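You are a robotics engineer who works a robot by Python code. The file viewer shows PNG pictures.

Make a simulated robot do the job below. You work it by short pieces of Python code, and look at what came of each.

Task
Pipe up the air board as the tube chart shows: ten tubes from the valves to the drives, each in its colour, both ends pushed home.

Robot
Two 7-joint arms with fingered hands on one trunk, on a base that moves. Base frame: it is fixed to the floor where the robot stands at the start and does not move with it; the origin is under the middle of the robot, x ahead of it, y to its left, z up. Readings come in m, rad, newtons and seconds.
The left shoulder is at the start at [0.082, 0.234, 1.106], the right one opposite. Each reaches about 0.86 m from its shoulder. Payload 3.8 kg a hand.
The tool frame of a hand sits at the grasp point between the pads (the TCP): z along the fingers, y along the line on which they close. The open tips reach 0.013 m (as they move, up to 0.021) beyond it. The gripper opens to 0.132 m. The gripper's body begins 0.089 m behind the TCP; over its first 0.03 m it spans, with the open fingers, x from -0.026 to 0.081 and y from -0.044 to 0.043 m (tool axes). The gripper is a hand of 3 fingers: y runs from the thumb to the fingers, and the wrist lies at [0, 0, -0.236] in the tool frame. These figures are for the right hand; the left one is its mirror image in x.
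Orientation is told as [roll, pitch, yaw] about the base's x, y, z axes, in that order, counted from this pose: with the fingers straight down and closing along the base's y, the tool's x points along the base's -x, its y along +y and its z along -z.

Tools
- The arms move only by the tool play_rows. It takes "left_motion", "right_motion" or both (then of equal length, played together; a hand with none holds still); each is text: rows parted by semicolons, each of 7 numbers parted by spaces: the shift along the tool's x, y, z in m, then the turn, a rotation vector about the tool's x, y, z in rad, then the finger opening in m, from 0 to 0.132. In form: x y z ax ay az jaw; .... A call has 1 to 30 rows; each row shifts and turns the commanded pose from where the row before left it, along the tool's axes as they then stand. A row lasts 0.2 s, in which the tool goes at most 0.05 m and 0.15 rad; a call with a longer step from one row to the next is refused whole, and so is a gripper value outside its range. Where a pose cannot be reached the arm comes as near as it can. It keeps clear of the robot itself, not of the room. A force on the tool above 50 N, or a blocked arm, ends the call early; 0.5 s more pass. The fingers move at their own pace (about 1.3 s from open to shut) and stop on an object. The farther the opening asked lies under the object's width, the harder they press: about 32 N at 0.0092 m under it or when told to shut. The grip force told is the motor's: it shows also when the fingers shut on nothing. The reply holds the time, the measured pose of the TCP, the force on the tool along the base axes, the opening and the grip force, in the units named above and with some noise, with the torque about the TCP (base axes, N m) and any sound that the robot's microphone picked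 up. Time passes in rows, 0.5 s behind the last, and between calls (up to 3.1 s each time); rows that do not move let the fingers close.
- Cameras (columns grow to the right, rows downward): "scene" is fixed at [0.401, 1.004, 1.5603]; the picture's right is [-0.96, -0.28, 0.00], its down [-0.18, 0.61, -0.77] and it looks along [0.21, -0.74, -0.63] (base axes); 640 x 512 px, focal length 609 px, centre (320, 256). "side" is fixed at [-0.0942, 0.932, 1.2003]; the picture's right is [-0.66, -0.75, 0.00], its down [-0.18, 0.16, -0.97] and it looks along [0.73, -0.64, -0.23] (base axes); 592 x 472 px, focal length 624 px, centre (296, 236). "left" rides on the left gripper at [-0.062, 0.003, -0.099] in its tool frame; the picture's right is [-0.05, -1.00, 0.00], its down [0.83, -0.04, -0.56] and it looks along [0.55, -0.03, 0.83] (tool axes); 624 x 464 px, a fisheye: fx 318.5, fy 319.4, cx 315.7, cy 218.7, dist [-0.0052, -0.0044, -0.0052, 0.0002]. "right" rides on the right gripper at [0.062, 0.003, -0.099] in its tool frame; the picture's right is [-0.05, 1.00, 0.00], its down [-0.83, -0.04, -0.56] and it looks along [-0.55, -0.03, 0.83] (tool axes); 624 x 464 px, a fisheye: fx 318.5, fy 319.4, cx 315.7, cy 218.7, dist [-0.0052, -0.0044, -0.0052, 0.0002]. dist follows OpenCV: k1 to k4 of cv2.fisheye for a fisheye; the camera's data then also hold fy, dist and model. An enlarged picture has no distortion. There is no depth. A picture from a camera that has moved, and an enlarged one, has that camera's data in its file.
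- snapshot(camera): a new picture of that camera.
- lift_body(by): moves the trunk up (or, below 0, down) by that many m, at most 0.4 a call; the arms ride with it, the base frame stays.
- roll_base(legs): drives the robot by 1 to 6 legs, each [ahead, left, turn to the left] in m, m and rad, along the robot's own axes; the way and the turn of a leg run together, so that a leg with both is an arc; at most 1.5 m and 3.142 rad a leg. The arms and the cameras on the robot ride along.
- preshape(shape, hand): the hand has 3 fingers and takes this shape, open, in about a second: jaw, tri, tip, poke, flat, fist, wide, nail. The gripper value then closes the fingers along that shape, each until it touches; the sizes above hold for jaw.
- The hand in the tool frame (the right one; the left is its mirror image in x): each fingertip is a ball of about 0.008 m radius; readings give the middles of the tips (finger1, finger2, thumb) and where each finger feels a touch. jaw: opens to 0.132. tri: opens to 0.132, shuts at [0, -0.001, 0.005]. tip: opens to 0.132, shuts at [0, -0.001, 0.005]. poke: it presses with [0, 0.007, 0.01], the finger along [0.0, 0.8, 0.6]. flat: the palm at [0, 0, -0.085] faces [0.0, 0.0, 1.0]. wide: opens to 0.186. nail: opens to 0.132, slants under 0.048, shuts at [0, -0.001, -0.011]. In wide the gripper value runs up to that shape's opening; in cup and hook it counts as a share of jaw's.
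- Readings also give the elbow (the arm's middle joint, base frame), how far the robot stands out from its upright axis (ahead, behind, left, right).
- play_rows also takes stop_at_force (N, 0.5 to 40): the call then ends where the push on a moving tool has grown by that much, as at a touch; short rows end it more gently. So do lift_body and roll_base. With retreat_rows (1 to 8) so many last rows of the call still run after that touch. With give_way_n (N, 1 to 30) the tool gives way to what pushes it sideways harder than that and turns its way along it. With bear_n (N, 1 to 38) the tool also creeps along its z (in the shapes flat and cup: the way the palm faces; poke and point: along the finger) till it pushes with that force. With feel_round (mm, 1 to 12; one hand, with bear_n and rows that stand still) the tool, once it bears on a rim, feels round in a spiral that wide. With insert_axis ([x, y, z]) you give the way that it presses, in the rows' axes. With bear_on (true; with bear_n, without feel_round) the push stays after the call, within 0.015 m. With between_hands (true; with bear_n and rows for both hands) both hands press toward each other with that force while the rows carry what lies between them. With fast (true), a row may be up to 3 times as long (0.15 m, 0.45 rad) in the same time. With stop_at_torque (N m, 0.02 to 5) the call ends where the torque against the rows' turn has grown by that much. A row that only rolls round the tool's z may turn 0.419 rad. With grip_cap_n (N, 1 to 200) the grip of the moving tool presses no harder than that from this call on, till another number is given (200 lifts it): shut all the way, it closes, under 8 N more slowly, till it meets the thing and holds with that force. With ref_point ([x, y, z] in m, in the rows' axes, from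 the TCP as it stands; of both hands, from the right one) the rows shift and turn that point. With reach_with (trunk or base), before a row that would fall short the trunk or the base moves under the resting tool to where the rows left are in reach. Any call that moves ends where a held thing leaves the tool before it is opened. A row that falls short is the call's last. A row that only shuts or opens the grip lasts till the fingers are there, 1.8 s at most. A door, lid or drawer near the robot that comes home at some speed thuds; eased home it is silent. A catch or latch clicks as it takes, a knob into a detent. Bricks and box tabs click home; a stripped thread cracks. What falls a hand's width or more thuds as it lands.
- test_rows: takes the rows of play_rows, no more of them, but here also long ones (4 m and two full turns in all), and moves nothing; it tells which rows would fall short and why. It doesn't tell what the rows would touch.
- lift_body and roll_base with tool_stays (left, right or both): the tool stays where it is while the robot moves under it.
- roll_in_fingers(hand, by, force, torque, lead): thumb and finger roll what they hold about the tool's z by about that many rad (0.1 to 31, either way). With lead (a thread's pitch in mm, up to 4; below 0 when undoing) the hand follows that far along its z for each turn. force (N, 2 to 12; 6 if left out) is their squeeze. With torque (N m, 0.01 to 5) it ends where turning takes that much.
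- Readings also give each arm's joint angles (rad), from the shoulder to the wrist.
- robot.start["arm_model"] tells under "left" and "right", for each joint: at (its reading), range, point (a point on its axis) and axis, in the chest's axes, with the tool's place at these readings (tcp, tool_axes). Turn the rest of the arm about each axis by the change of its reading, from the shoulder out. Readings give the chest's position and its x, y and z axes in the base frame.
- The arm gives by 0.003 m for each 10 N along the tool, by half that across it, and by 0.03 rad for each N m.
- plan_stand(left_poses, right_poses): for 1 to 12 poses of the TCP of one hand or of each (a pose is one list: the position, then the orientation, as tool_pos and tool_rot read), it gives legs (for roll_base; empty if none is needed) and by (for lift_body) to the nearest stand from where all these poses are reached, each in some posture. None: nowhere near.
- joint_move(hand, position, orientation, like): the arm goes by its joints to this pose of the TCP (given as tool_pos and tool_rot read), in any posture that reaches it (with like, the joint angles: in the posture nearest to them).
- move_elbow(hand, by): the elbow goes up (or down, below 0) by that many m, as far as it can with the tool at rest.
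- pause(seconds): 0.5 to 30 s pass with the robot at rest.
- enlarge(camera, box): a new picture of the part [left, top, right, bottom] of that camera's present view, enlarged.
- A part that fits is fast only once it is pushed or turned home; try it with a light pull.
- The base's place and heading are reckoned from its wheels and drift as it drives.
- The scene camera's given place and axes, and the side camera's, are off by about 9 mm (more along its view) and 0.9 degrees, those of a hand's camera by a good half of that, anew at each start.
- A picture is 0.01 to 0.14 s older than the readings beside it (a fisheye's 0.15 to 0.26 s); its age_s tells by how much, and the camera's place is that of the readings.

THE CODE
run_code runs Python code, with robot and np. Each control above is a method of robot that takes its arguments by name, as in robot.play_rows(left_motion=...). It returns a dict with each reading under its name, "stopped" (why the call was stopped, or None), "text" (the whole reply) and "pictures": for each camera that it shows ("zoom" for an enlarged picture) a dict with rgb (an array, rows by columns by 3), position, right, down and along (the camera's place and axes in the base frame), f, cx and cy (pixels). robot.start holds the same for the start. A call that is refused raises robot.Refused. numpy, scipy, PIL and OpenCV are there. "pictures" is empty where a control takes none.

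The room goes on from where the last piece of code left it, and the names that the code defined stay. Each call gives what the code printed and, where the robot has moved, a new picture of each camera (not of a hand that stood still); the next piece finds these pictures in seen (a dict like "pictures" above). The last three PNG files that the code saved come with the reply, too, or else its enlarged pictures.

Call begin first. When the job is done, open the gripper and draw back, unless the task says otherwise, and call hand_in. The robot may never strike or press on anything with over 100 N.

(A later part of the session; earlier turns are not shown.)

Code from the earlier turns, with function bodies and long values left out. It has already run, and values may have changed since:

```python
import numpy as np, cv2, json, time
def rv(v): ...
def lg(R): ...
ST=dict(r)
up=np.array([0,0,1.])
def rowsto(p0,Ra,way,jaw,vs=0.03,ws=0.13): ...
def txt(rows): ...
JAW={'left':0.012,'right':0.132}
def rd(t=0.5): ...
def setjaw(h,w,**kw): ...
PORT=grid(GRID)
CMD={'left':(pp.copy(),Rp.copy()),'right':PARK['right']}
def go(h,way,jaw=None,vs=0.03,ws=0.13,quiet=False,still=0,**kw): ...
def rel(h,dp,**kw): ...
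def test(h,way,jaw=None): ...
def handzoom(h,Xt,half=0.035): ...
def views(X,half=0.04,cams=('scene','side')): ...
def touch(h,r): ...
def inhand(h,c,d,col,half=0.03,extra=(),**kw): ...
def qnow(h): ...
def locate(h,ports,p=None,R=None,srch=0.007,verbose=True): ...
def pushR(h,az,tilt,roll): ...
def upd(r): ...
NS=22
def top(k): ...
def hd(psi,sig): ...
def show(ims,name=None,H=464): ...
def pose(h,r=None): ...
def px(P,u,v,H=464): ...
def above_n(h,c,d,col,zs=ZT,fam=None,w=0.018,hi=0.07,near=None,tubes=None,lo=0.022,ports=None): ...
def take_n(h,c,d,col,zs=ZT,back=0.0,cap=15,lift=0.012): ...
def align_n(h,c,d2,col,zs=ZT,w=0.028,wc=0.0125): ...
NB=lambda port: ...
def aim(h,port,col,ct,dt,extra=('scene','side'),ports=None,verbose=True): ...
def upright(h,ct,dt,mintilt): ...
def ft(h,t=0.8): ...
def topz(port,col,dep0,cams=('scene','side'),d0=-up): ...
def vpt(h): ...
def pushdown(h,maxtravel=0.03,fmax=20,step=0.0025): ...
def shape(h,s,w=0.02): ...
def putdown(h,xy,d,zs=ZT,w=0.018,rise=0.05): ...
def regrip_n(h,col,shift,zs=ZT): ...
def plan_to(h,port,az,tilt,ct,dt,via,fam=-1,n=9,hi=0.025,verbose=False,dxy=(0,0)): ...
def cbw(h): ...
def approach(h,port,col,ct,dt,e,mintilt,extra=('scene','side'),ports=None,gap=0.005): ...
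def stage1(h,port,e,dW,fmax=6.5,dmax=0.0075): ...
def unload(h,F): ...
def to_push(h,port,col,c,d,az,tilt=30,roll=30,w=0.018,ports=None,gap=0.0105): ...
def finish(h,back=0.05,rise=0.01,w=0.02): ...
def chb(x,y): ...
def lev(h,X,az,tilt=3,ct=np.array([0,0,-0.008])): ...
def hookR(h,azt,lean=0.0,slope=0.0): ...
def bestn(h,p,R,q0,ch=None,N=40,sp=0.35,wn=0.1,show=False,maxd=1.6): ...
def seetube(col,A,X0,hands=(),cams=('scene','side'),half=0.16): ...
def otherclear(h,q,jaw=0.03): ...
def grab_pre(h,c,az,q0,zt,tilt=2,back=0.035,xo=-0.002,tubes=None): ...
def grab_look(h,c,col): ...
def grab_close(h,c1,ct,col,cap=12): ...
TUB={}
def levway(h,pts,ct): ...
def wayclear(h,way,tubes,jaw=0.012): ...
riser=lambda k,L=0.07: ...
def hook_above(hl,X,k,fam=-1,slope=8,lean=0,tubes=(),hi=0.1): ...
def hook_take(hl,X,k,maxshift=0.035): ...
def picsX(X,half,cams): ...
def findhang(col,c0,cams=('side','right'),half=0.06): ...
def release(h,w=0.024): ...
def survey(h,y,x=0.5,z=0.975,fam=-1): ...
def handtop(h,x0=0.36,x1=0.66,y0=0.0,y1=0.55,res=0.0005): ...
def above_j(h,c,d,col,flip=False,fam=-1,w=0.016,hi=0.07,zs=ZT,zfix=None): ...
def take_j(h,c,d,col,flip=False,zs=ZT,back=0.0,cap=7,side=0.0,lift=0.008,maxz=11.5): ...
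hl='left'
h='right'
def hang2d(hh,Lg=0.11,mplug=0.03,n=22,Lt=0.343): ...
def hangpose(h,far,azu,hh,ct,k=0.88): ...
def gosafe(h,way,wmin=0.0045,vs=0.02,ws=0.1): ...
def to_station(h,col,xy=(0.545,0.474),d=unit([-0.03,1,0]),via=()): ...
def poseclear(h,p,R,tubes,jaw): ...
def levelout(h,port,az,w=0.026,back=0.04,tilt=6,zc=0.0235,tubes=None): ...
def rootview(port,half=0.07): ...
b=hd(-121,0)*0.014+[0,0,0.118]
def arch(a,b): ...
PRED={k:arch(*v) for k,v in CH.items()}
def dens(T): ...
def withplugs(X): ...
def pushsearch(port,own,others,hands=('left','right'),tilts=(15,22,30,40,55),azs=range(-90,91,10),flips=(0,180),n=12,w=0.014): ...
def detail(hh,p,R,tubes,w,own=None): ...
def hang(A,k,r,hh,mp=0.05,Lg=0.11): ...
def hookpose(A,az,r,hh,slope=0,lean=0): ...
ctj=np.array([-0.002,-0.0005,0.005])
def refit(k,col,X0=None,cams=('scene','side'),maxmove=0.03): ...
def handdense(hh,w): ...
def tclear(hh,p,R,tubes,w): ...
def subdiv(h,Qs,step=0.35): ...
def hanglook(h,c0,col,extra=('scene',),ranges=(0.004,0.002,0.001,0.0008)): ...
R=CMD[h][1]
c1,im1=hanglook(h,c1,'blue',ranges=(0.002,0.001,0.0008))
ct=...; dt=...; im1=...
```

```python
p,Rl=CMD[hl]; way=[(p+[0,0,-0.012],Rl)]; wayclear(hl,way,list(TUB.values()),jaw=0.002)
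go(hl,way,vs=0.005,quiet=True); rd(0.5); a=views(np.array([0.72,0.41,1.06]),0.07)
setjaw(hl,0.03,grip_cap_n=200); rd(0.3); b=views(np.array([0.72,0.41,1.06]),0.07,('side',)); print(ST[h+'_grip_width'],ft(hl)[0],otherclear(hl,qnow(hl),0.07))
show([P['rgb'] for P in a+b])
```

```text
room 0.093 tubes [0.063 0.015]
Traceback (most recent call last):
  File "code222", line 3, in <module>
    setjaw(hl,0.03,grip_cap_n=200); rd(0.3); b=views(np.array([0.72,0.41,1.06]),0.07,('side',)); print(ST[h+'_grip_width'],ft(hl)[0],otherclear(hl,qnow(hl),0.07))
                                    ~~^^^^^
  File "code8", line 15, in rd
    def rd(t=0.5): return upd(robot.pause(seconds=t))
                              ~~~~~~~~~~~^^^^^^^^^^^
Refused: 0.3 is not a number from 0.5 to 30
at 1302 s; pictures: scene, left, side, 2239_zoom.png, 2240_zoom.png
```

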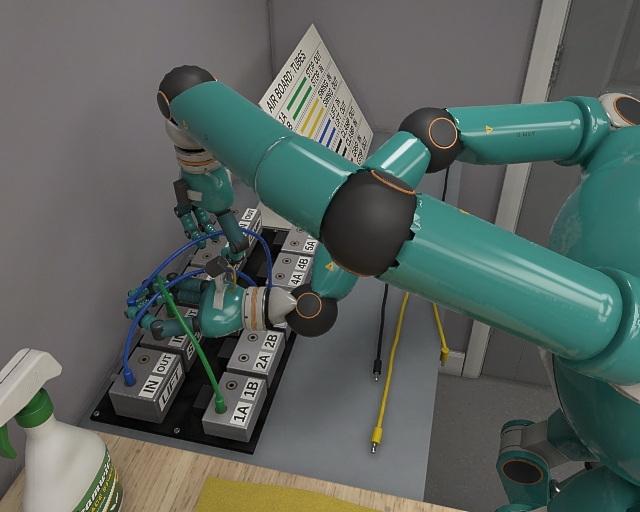

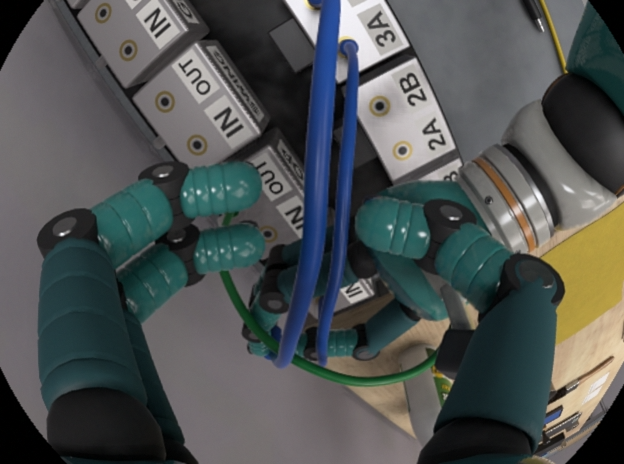

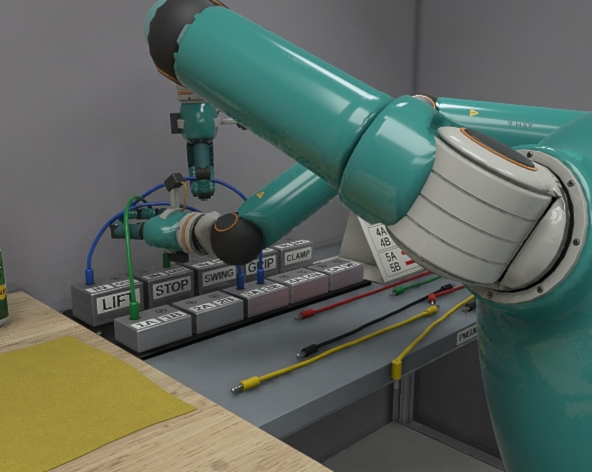

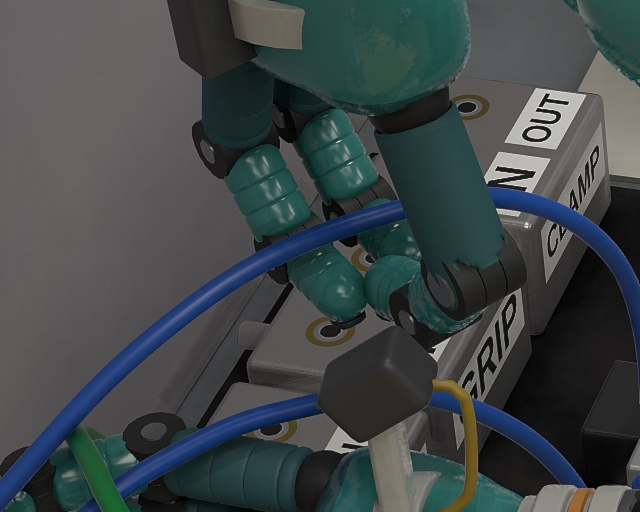

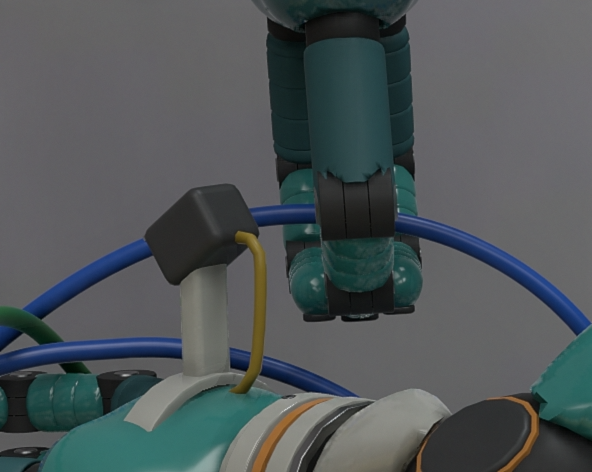

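```python
rel(hl,[0,0,0.04],vs=0.012,quiet=True); print(ft(hl)[0])
p,Rl=CMD[hl]; way=[(p+[-0.03,0.02,0.05],Rl)]; tt=test(hl,way); print(tt[:100])
if 'every row' in tt: go(hl,way,vs=0.025,quiet=True)
print(ST[h+'_grip_width'])
PL=PORT['LIFT_OUT']
way=levway(h,[([0.792,0.500,0.98],13,2),(PL+[0.001,-0.006,0.056],19,3),(PL+[0,0,0.045],24,3.5)],ct)
wayclear(h,way,list(TUB.values()),jaw=0.011)
ok=gosafe(h,way,wmin=0.004,vs=0.006,ws=0.05); rd()
PP=['LIFT_OUT','STOP_IN','SWING_IN','SWING_OUT']
ct,dt,e,dW,ims=aim(h,'LIFT_OUT','blue',ct,dt,ports=PP); show(ims)
```

```text
[ 0.35 -0.28 -0.07]
every row is in reach
left at [0.6815 0.4134 1.1216] cmd-meas [-1.1  3.4  0.3] 0.3deg F [-0.3, -0.1, 0.0] w 0.0296 g 0.0 q [ 2.53  0.87 -1.76  1.02  2.18 -1.74  0.09]
0.0053
room 0.038 tubes [ 0.002 -0.004]
room 0.029 tubes [0.013 0.003]
room 0.019 tubes [0.02 0.01]
5.3 5.3 5.3 
locate [('LIFT_OUT', 0.94), ('SWING_IN', 0.93)] dp [-0.4 -1.1  0.7] dr [ 0.03  0.   -0.11] res 0.03
ct [1.4 0.3 7. ] dt [-0.998  0.024  0.057] tip-port [-0.1 -0.5 19.9] d [ 0.009 -0.021 -1.   ] inl 53
at 1309 s; pictures: scene, right, left, side, v0121.png
```

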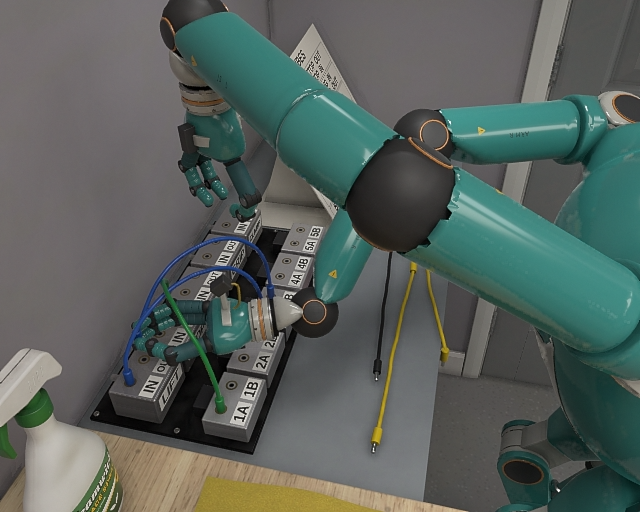

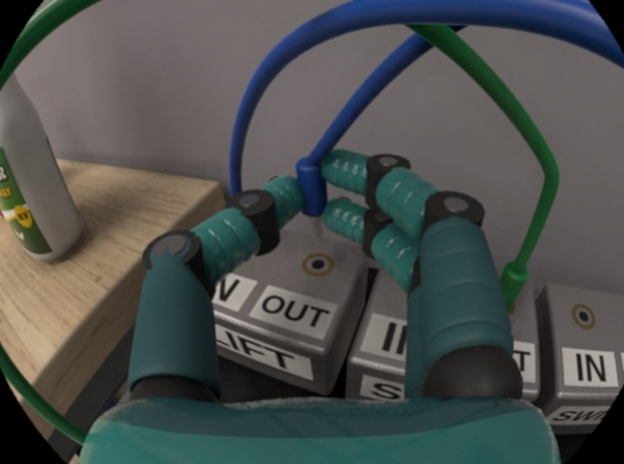

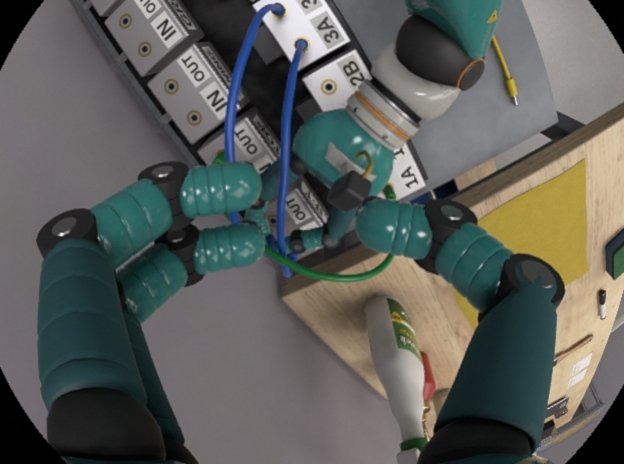

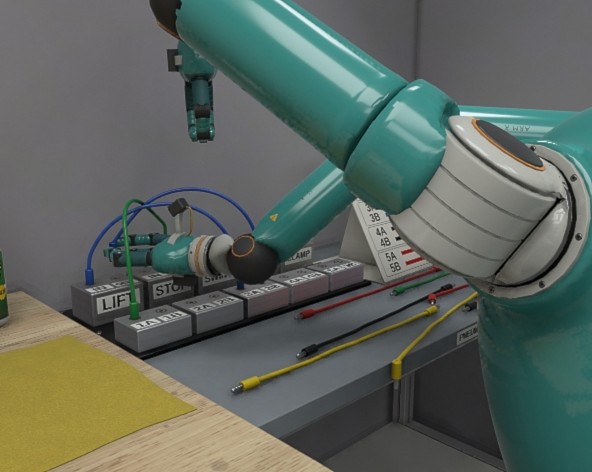

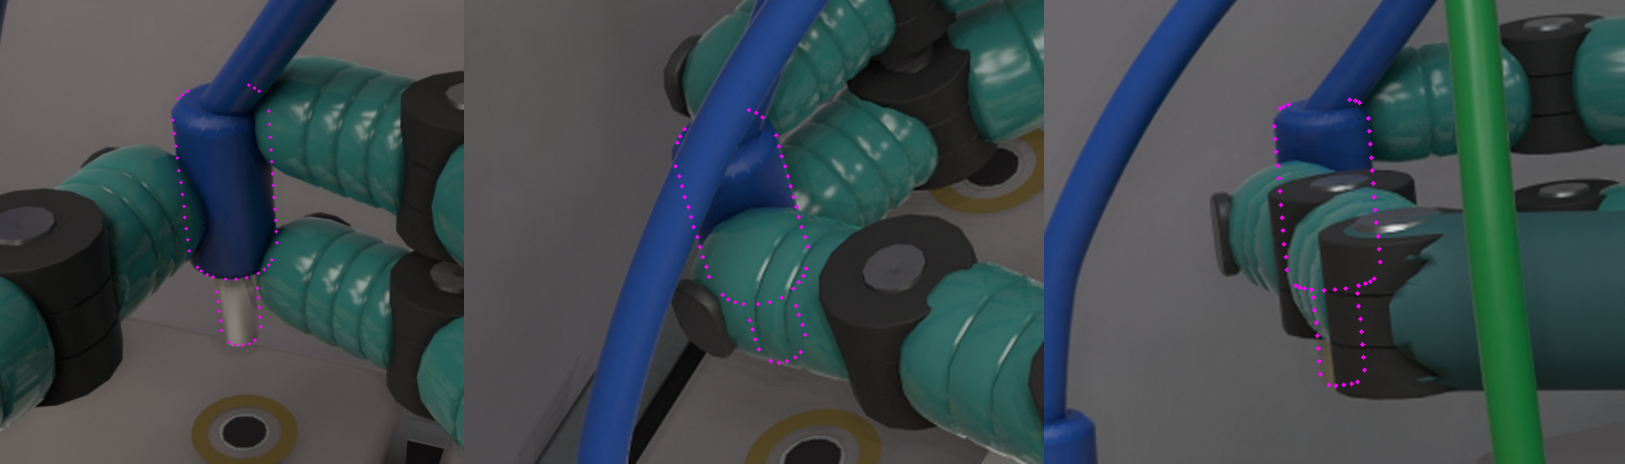

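```python
ct,dt,e,dW,ims,jump=approach(h,'LIFT_OUT','blue',ct,dt,e,3.5,ports=PP)
if jump<0.0012 and np.linalg.norm(e[:2])<0.002:
    dep,F=stage1(h,'LIFT_OUT',e,dW,fmax=5.0,dmax=0.0065)
    c,d,im2=topz('LIFT_OUT','blue',dep,cams=('side',)); ims=ims[:1]+im2+[handzoom(h,ct+0.008*dt,0.03)['rgb']]
    r=rd(); print(touch(h,r))
show(ims)
```

```text
locate [('LIFT_OUT', 0.83), ('SWING_IN', 0.91)] dp [ 0.4 -0.4  2. ] dr [ 0.02 -0.   -0.07] res 0.04
ct [1.4 0.1 7. ] dt [-0.998  0.01   0.067] tip-port [ 0.2 -0.1  5.3] d [-0.002  0.016 -1.   ] inl 63
in-hand tip change 0.6 mm
0.2/0.2 F[0.4, -0.1, -0.2] T0.06 w5.3
1.4/1.4 F[0.2, -0.3, -0.2] T0.05 w5.3
2.6/2.3 F[0.0, -0.2, 0.4] T0.01 w5.3
3.8/3.5 F[0.5, -0.4, 0.6] T0.03 w5.3
5.0/4.3 F[0.5, -0.4, 1.3] T0.06 w5.3
6.2/4.5 F[0.3, 0.2, 3.0] T0.07 w5.2
7.4/4.8 F[0.4, -0.2, 4.4] T0.05 w5.3
8.6/5.6 F[0.1, -0.0, 5.1] T0.06 w5.3
LIFT_OUT depth 5.3 lean [-0.1 -0.7] inl 16
[[0.0107, 0.0056, 0.0063], [-0.0092, 0.0062, 0.0058], [0.0001, -0.0059, 0.0047]]
at 1319 s; pictures: scene, right, side, v0122.png
```

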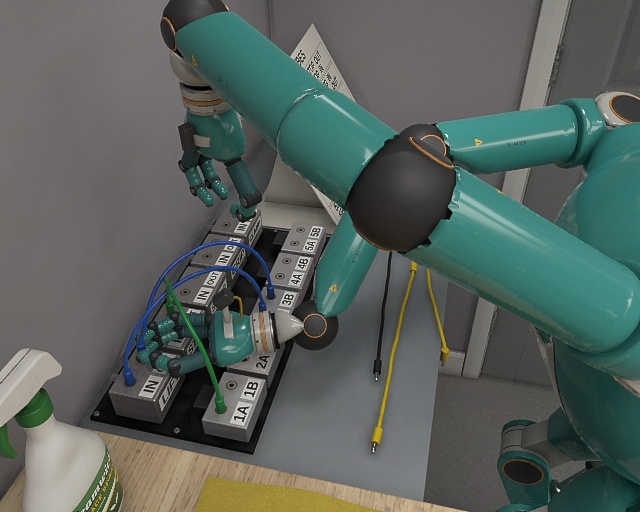

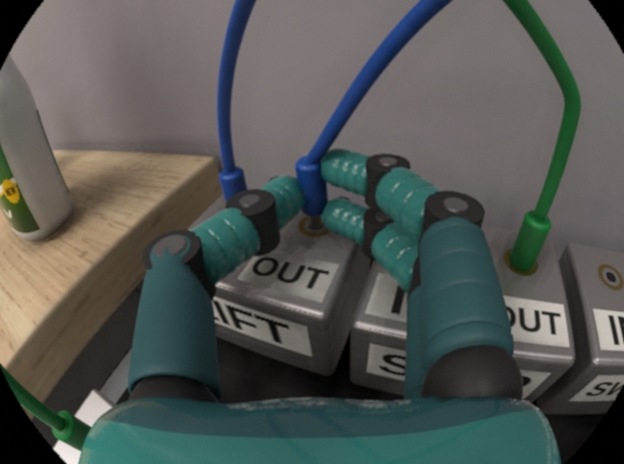

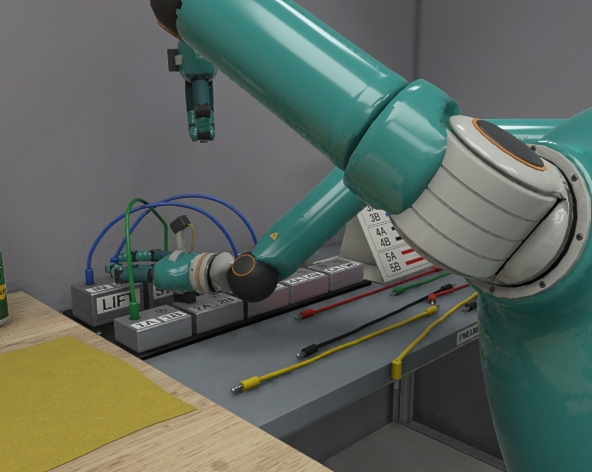

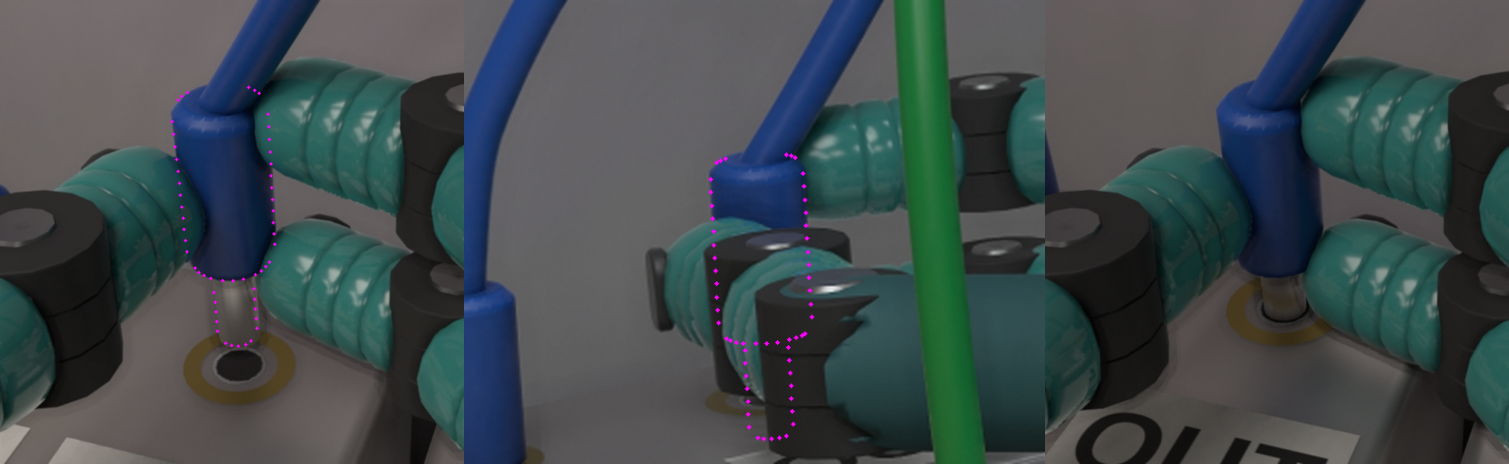

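```python
unload(h,F); rd(); print(ft(h)[0])
setjaw(h,0.013,grip_cap_n=14); rd()
c1,d1,im1=inhand(h,ct,dt,'blue',ranges=(0.002,0.001,0.0008),prior=lambda c,d:[(c[2]-0.007)*300,(d[2]-dt[2])*20])
R=CMD[h][1]; rel(h,R@np.array([0.0042,0,0.0012]),vs=0.002,quiet=True); rd()
c2,d2,im2=inhand(h,c1-[0.0042,0,0.0012],d1,'blue',ranges=(0.002,0.001,0.0008),prior=lambda c,d:[(c[2]-0.0058)*300,(d[2]-dt[2])*20])
show(im1+im2+[P['rgb'] for P in views(PL+[0,0,0.025],0.025,('side',))])
```

```text
[0.26 0.36 3.18]
plug blue [ 0.0013 -0.0001  0.0095] [-0.9966  0.0489  0.067 ] inl 49 / 52 
plug blue [-0.0038  0.0003  0.0093] [-0.9964  0.0508  0.0675] inl 48 / 53
at 1324 s; pictures: scene, right, side, v0123.png
```

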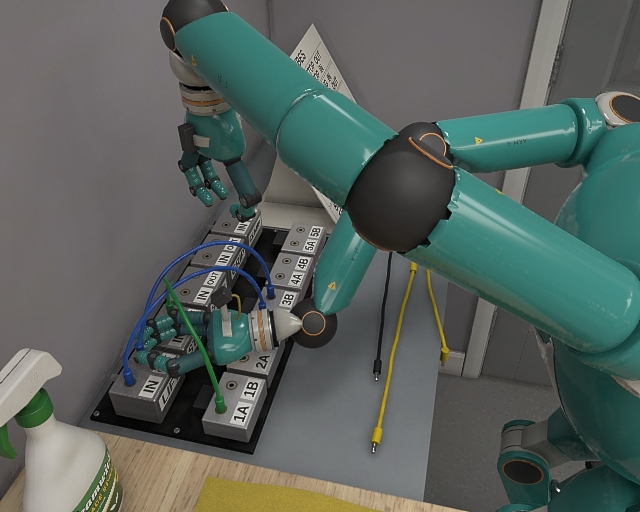

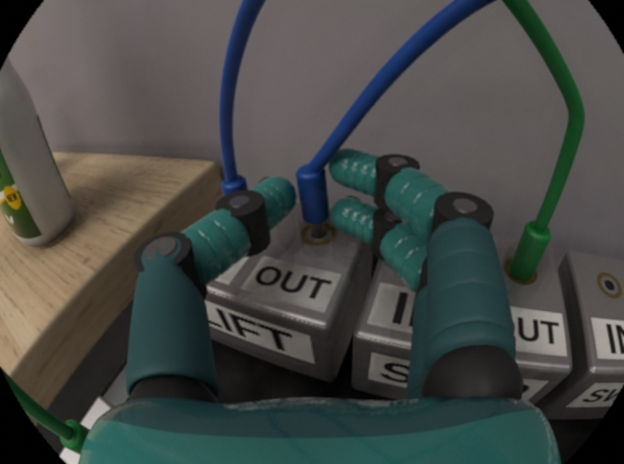

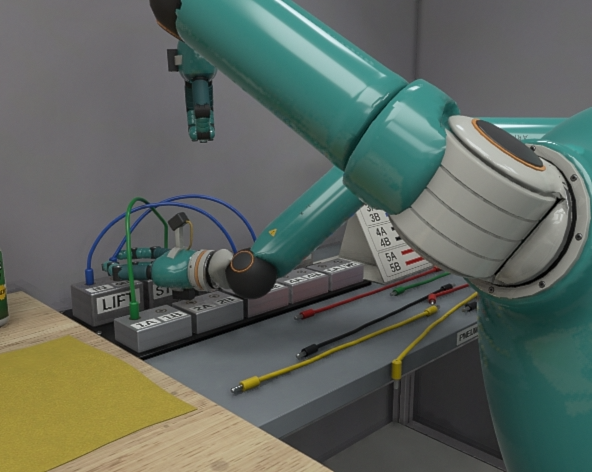

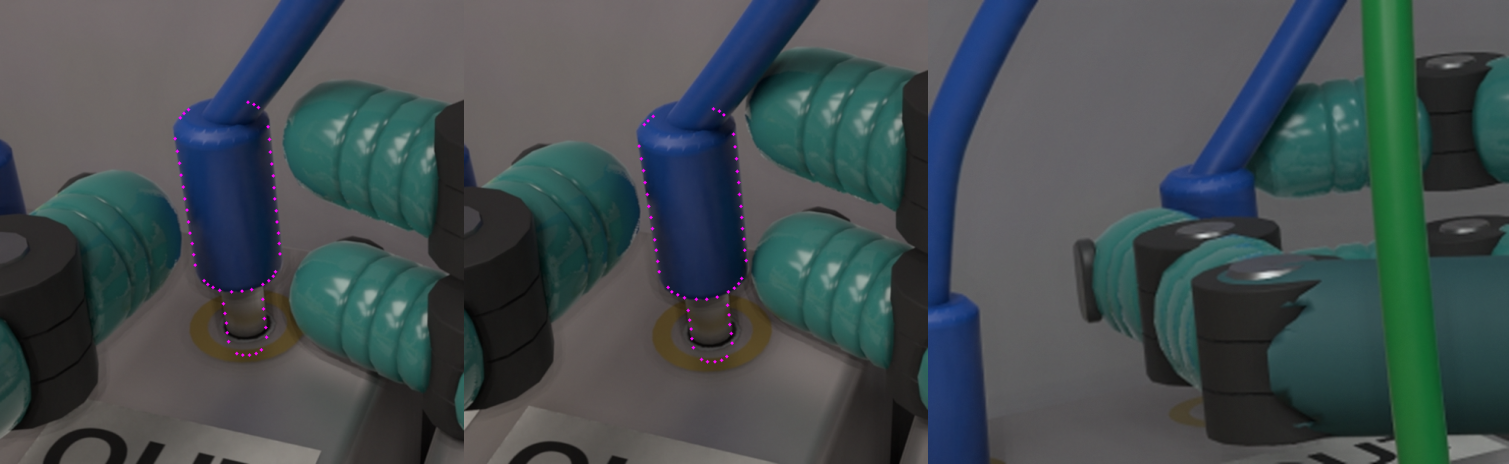

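```python
print(ft(h)[0])
c2,d2,e,dW,im1=aim(h,'LIFT_OUT','blue',c2,d2,ports=PP)
R=CMD[h][1]; sh=c2-np.array([-0.003,0,0.0055]); sh[1]*=0.5; print('shift',np.round(sh*1e3,1))
if np.linalg.norm(sh)<0.005:
    rel(h,R@sh,vs=0.002,quiet=True); setjaw(h,0.0,grip_cap_n=5); setjaw(h,0.0,grip_cap_n=14); r=rd(1.0); print('w',ST[h+'_grip_width'],touch(h,r),ft(h)[0])
    ct,dt,e,dW,im2=aim(h,'LIFT_OUT','blue',c2-sh,d2,ports=PP); show([im1[0],im1[2],im2[0],im2[2]])
```

```text
[ 0.17 -0.15 -0.06]
locate [('LIFT_OUT', 0.76)] dp [ 1.4 -1.   0.3] dr [-0.   -0.01 -0.  ] res 0.01
ct [-0.6  0.5  5.3] dt [-0.998  0.04   0.054] tip-port [ 0.5  0.6 -5.1] d [-0.001 -0.018 -1.   ] inl 77
shift [ 2.4  0.2 -0.2]
w 0.0038 [[0.0072, 0.0026, 0.0086], [-0.0116, 0.0049, 0.0071], [-0.0015, -0.0073, 0.0063]] [ 0.1  -1.06  2.67]
locate [('LIFT_OUT', 0.76)] dp [ 1.6 -0.1  0.5] dr [-0.   -0.01 -0.  ] res 0.01
ct [-4.4 -1.   7.2] dt [-0.998  0.07  -0.003] tip-port [ 0.6 -0.1 -4.8] d [-0.04  -0.067 -0.997] inl 58
at 1329 s; pictures: scene, right, side, v0124.png
```

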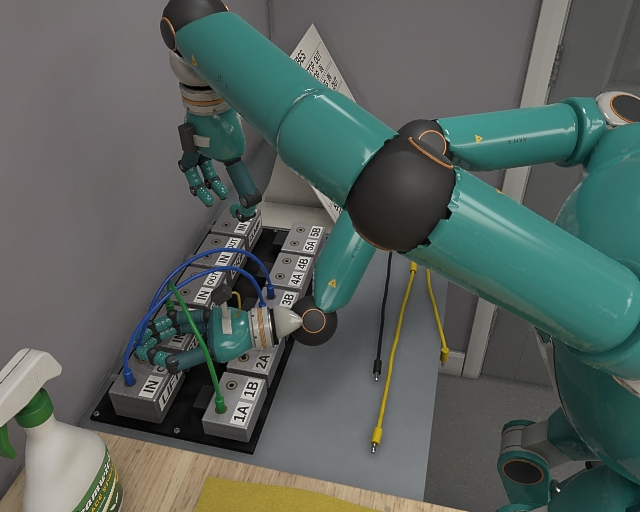

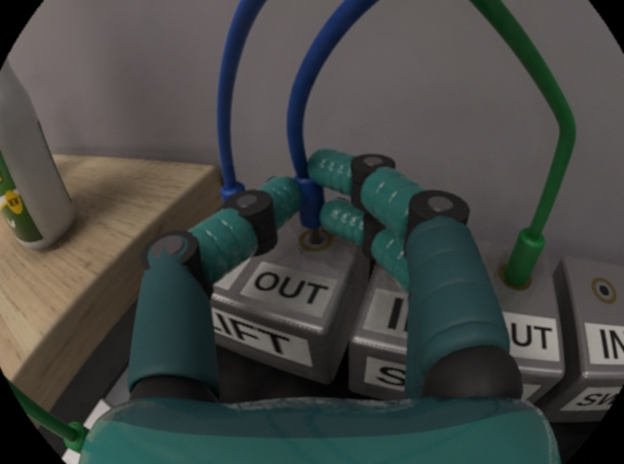

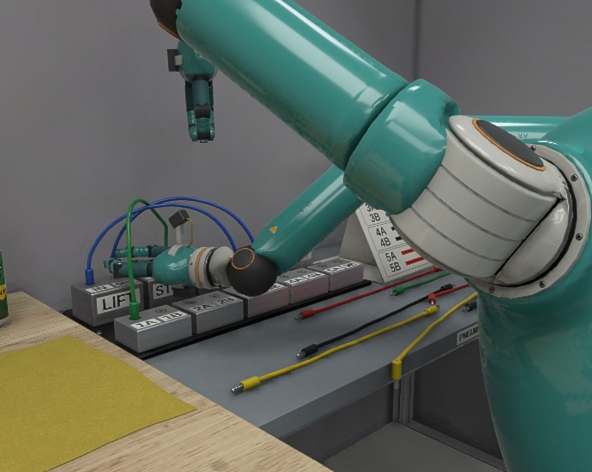

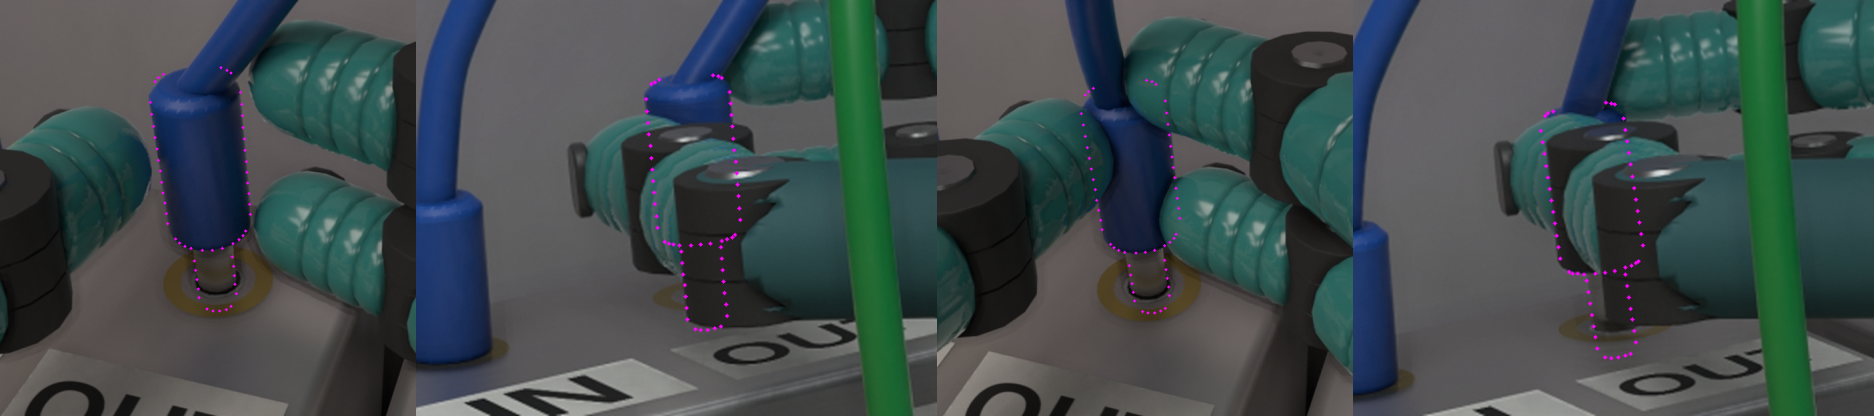

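```python
def pushmore(h,dep0,lean,fmax=7,dmax=0.009,n=8,F0=None):
    F0=np.zeros(3) if F0 is None else F0; z0=pose(h)[0][2]; log=[]
    for i in range(n):
        dp=np.array([0,0,-0.0011])+(np.array([lean[0],lean[1],0])/2 if i<2 else 0)
        p,R=CMD[h]; r=upd(robot.play_rows(**{h+'_motion':txt(rowsto(p,R,[(p+dp,R)],JAW[h],0.002)+[[0,0,0,0,0,0,JAW[h]]]*3)})); CMD[h]=(p+dp,R)
        F=np.array(ST[h+'_mean force'])-F0; dep=dep0+z0-pose(h)[0][2]
        log.append('%.1f F%s w%.1f %s'%(dep*1e3,np.round(F,1).tolist(),ST[h+'_grip_width']*1e3,[l for l in r['text'].split('\n') if 'heard' in l] or ''))
        if F[2]>fmax or dep>dmax or ST[h+'_grip_width']<0.002: break
    print('\n'.join(log)); return dep,F
dep,F=pushmore(h,0.0048,dW*0.018)
ct,dt,e,dW,im2=aim(h,'LIFT_OUT','blue',ct,dt,ports=PP); show(im2)
```

```text
4.8 F[-0.0, -0.9, 2.3] w3.8 
5.2 F[0.3, -0.9, 4.9] w3.8 
8.2 F[-0.6, -1.0, 5.3] w4.2 
7.1 F[-0.7, -1.0, 5.5] w4.2 
7.2 F[-0.3, -1.6, 5.8] w4.2 
7.4 F[-0.1, -1.2, 7.2] w4.2 
no rings
ct [-4.2 -1.1  7.5] dt [-0.998  0.056  0.009] tip-port [-0.2 -0.  -7.7] d [-0.029 -0.046 -0.999] inl 46
at 1335 s; pictures: scene, right, side, v0125.png
```

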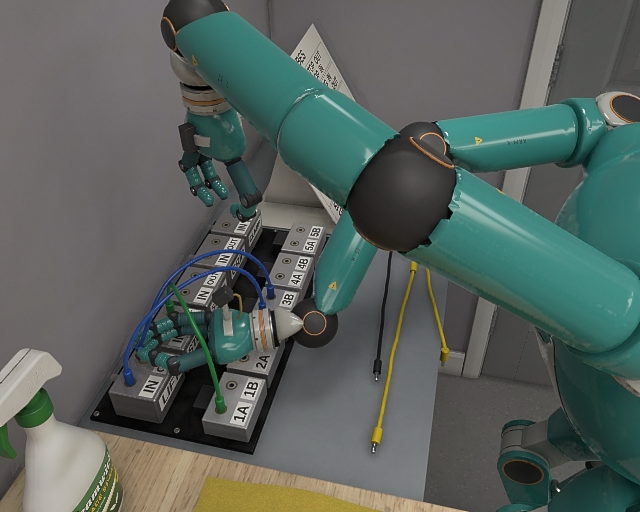

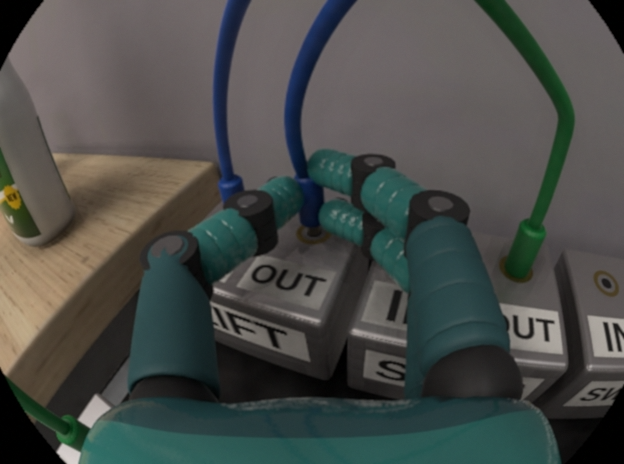

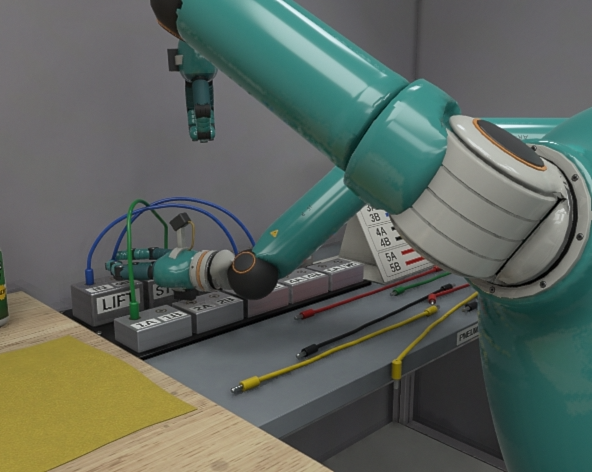

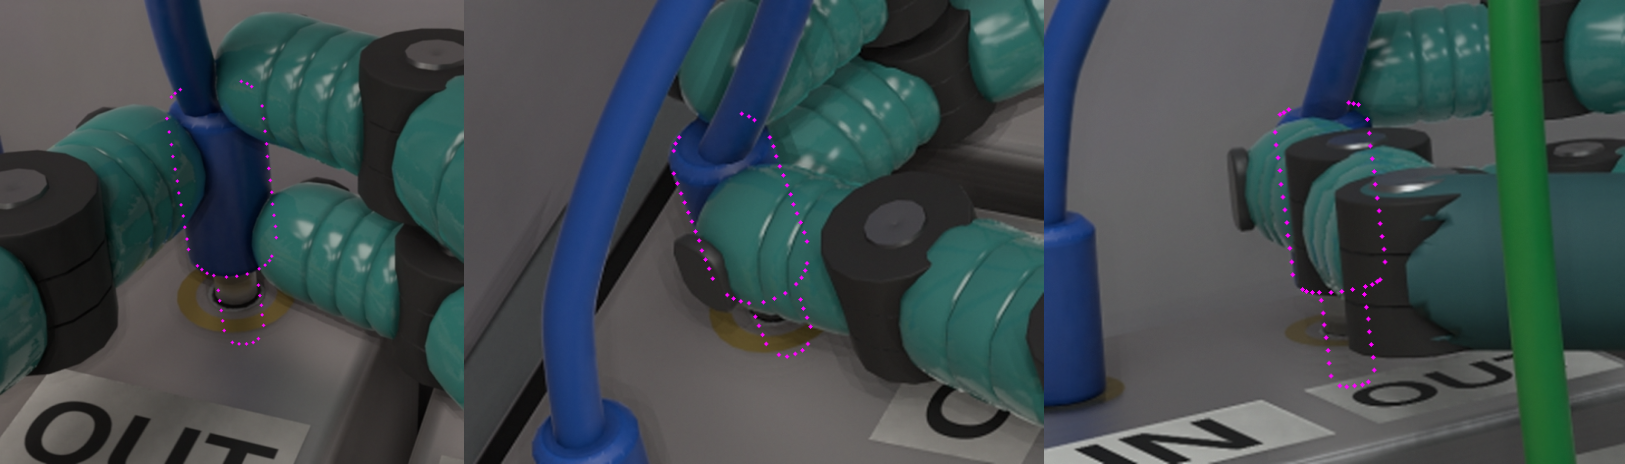

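```python
unload(h,F); setjaw(h,0.016,grip_cap_n=200); rd(); print(ft(h)[0])
c,d,im1=topz('LIFT_OUT','blue',0.0077)
X0=PRED['b_b']+np.linspace(0,1,NS+1)[:,None]*[0,0,0.0065]+np.sin(np.linspace(0,np.pi,NS+1))[:,None]*[0,0,0.012]
ims=refit('b_b','blue',X0)+refit('g_a','green')[1:]+refit('b_a','blue')[1:]
show(ims)
vj=np.array([-0.006,-0.0005,0.0045])
for az in (20,26,32,38):
    for tl in (10,15,22):
        R=pushR(h,az,tl,30); p=top('LIFT_OUT')+[0,0,0.008]-R@vj
        print(az,tl,detail(h,p,R,TUB,0.004,'b_b'),'||',detail(h,p+[0,0,0.009],R,TUB,0.016,'b_b'))
```

```text
[ 0.08 -0.12 -0.13]
LIFT_OUT depth 8.3 lean [1.8 0. ] inl 29
b_b moved 18.1
g_a moved 22.2
b_a moved 2.9
20 10 g_a cam -9 | b_a Ttip 19 | b_b F1kn 5 | drives Tmid 14 || g_a cam -10 | b_a Ttip 13 | b_b F1kn -1 | drives Tmid 20
20 15 g_a cam -16 | b_a F1base 18 | b_b F1kn -0 | drives Tmid 15 || g_a cam -15 | b_a F1base 9 | b_b F1kn -6 | drives Tmid 22
20 22 g_a cam -19 | b_a F1base 10 | b_b F1kn -7 | drives Tmid 18 || g_a cam -11 | b_a F1base 1 | b_b F1kn -12 | drives Tmid 25
26 10 g_a cam -0 | b_a Ttip 19 | b_b F1kn 3 | drives Tmid 14 || g_a cam -2 | b_a Ttip 13 | b_b F1kn -3 | drives Tmid 20
26 15 g_a cam -9 | b_a p3 19 | b_b F1kn -2 | drives Tmid 15 || g_a cam -10 | b_a F1base 10 | b_b F1kn -8 | drives Tmid 22
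26 22 g_a cam -19 | b_a p3 7 | b_b F1kn -9 | drives Tmid 18 || g_a cam -12 | b_a p3 1 | b_b F1kn -14 | drives Tmid 25
32 10 g_a cam 6 | b_a p1 13 | b_b F1kn 2 | drives Tmid 14 || g_a cam 4 | b_a p1 10 | b_b F1kn -4 | drives Tmid 20
32 15 g_a cam -4 | b_a p1 8 | b_b F1kn -3 | drives Tmid 15 || g_a cam -5 | b_a p3 5 | b_b F1kn -9 | drives Tmid 22
32 22 g_a cam -16 | b_a p1 0 | b_b F1kn -9 | drives Tmid 18 || g_a cam -10 | b_a p3 -7 | b_b F1kn -11 | drives Tmid 25
38 10 g_a F1base 11 | b_a p1 -1 | b_b F1kn 2 | drives Tmid 14 || g_a F1base 2 | b_a p1 -5 | b_b F1kn -4 | drives Tmid 20
38 15 g_a cam 2 | b_a p1 -6 | b_b F1kn -3 | drives Tmid 15 || g_a F1base -1 | b_a p1 -10 | b_b F1kn -7 | drives Tmid 22
38 22 g_a cam -11 | b_a p1 -14 | b_b F1kn -7 | drives Tmid 18 || g_a cam -7 | b_a p1 -15 | b_b F1kn -6 | drives Tmid 25
at 1338 s; pictures: scene, right, side, v0126.png
```

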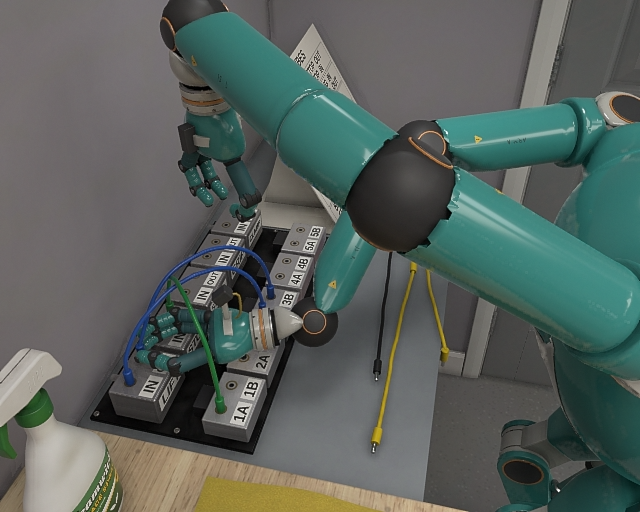

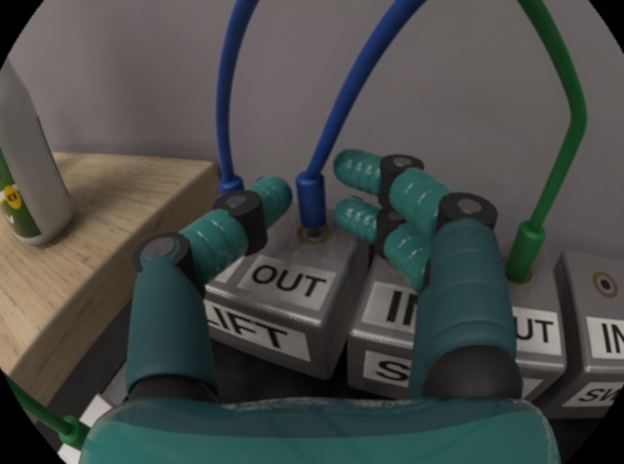

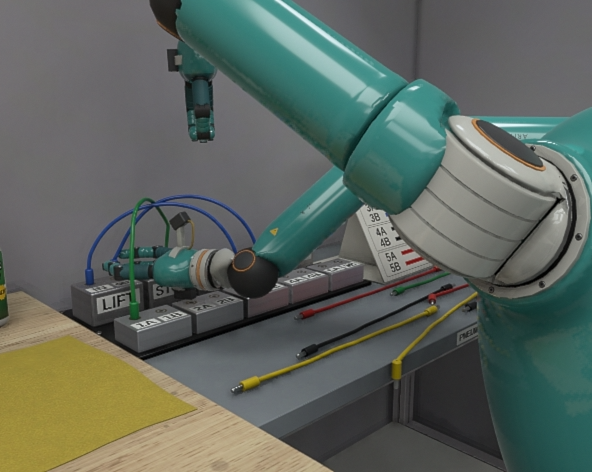

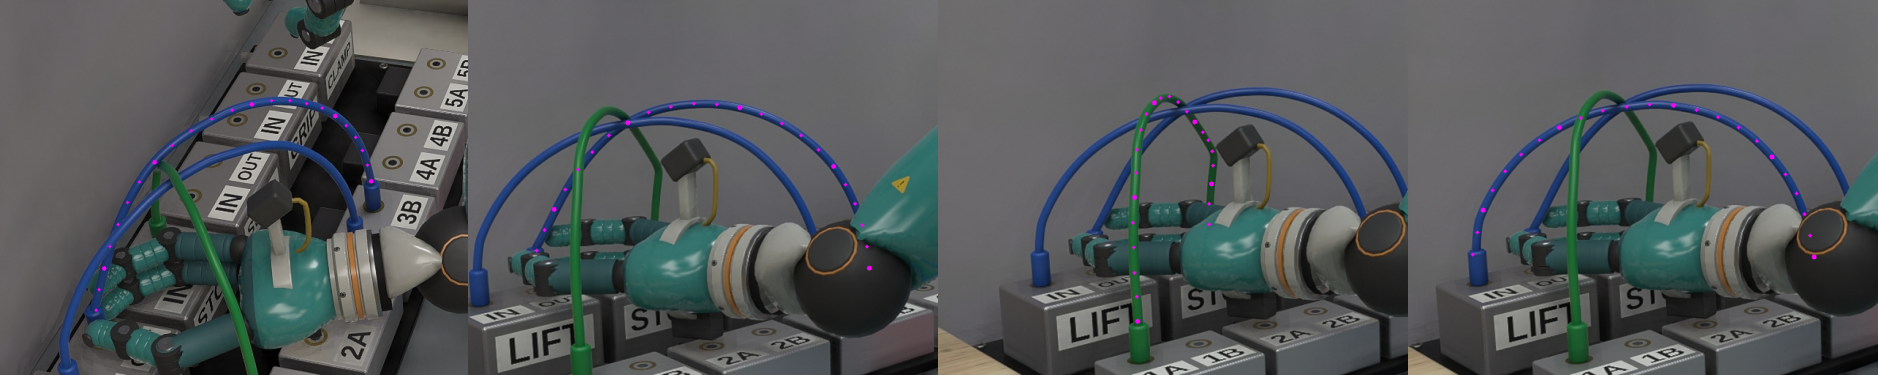

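```python
def to_push2(h,port,c,d,az,tilt,roll,v,w=0.016,ports=None,gap=0.0105,own=None):
    setjaw(h,w,grip_cap_n=200); rd(); ports=ports or [k for k in NB(port) if k!=port]
    pt,Rt=locate(h,ports,verbose=True); off=pt-CMD[h][0]; ptop=c-0.01185*d; tg=ptop+[0,0,gap]; p,R=CMD[h]; Rp=pushR(h,az,tilt,roll)
    wv=lg(Rp@R.T); way=[(tg-off-R@v,R)]+[(tg-off-(rv(wv*f)@R)@v,rv(wv*f)@R) for f in (0.25,0.5,0.75,1)]
    tt=test(h,way)
    if 'every row' not in tt: print(tt); return None
    go(h,way,vs=0.006,ws=0.06,quiet=True); rd()
    pt,Rt=locate(h,ports,verbose=True); e=pt+Rt@v-tg; print('notch error',np.round(e*1e3,1))
    if np.linalg.norm(e)<0.004: rel(h,-e,quiet=True)
    return ptop
ptop=to_push2(h,'LIFT_OUT',c,d,31,11,30,vj,ports=['STOP_IN','SWING_IN','SWING_OUT','LIFT_OUT']); print(ft(h)[0])
show([handzoom(h,vj,0.035)['rgb']]+[P['rgb'] for P in views(PL+[0,0,0.035],0.035)])
```

```text
locate [('LIFT_OUT', 0.69)] dp [ 0.1 -0.5 -0.1] dr [-0. -0. -0.] res 0.01
locate [('STOP_IN', 0.94), ('LIFT_OUT', 0.69)] dp [-0.6  0.   0.7] dr [-0.    0.   -0.01] res 0.04
notch error [ 0.  -0.4  0.2]
[-0.24 -0.26  0.05]
at 1344 s; pictures: scene, right, side, v0127.png
```

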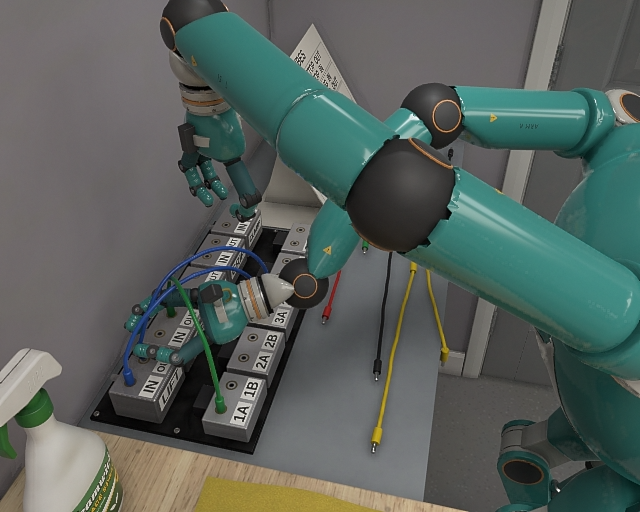

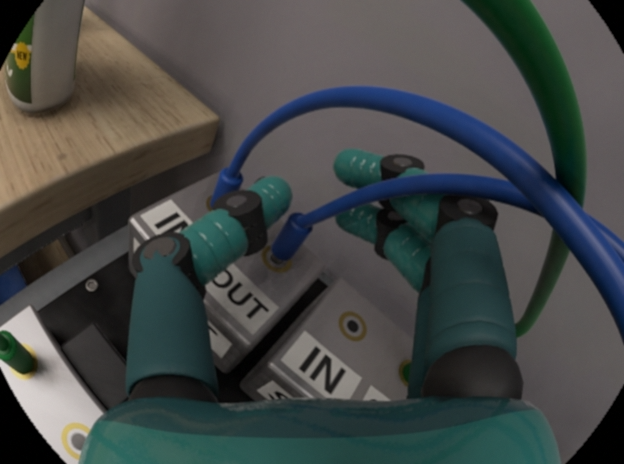

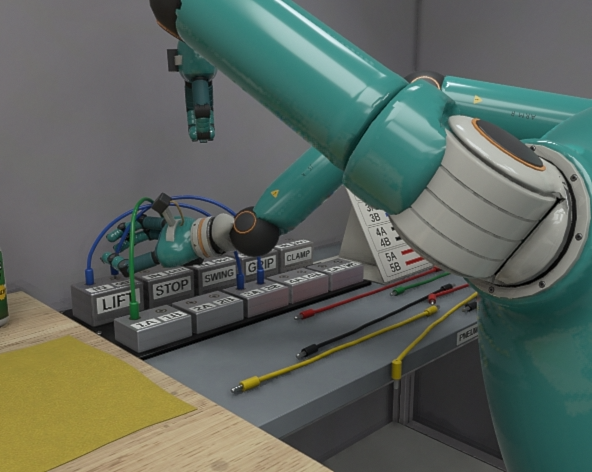

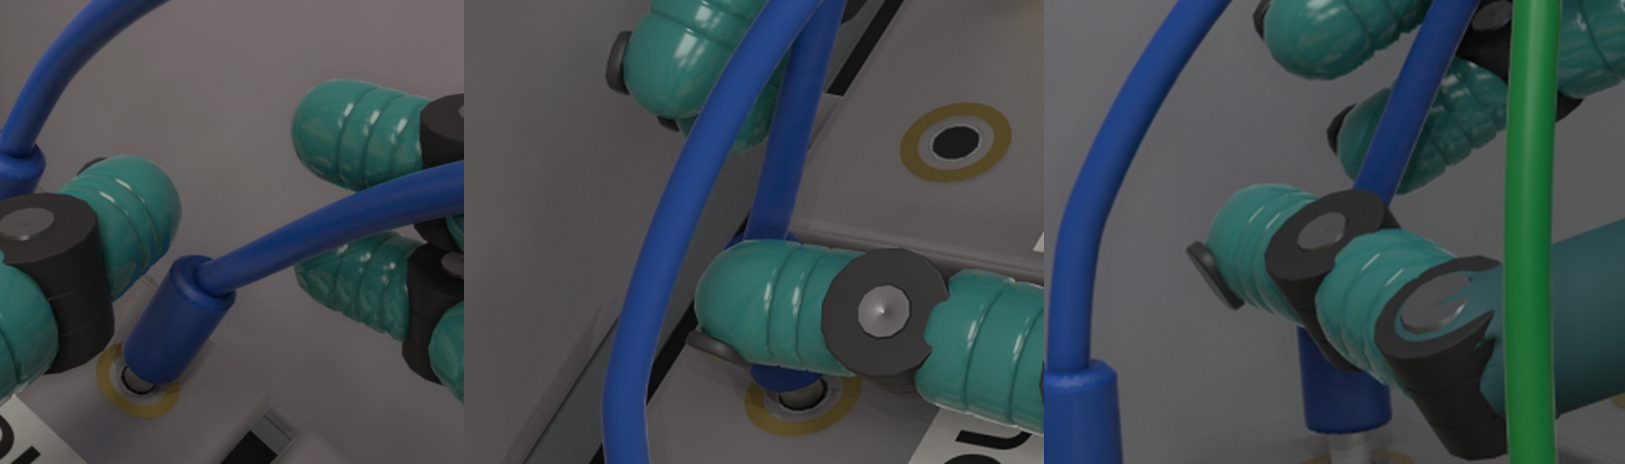

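```python
setjaw(h,0.0,grip_cap_n=14); r=rd(); print(ST[h+'_grip_width'],touch(h,r),ft(h)[0]); a=handzoom(h,vj,0.035)['rgb']
sn=pushdown(h,fmax=17,step=0.002)
print(sn); r=rd(); print(touch(h,r))
show([a,handzoom(h,vj,0.035)['rgb']]+[P['rgb'] for P in views(PL+[0,0,0.03],0.035)])
```

```text
0.0 None [-0.04 -0.74  0.49]
1.7mm F[-0.7, -0.2, 1.9] w0.0 
2.6mm F[-0.4, 0.3, 3.4] w0.0 
3.0mm F[-0.6, -0.1, 4.6] w0.0 
4.1mm F[-1.2, -0.9, 7.0] w0.0 
4.8mm F[-1.5, -0.7, 7.8] w0.0 
5.2mm F[-1.2, -1.0, 9.5] w0.0 
5.4mm F[-0.8, -0.9, 10.3] w0.0 
5.9mm F[-1.7, -0.3, 12.6] w0.0 
6.5mm F[-3.0, -0.1, 14.9] w0.0 
6.8mm F[-2.8, -0.1, 16.6] w0.0 
7.0mm F[-2.9, 0.1, 18.2] w0.0 
False
[None, [-0.0127, 0.0032, 0.0083], [-0.0031, -0.0035, 0.0041]]
at 1357 s; pictures: scene, right, side, v0128.png
```

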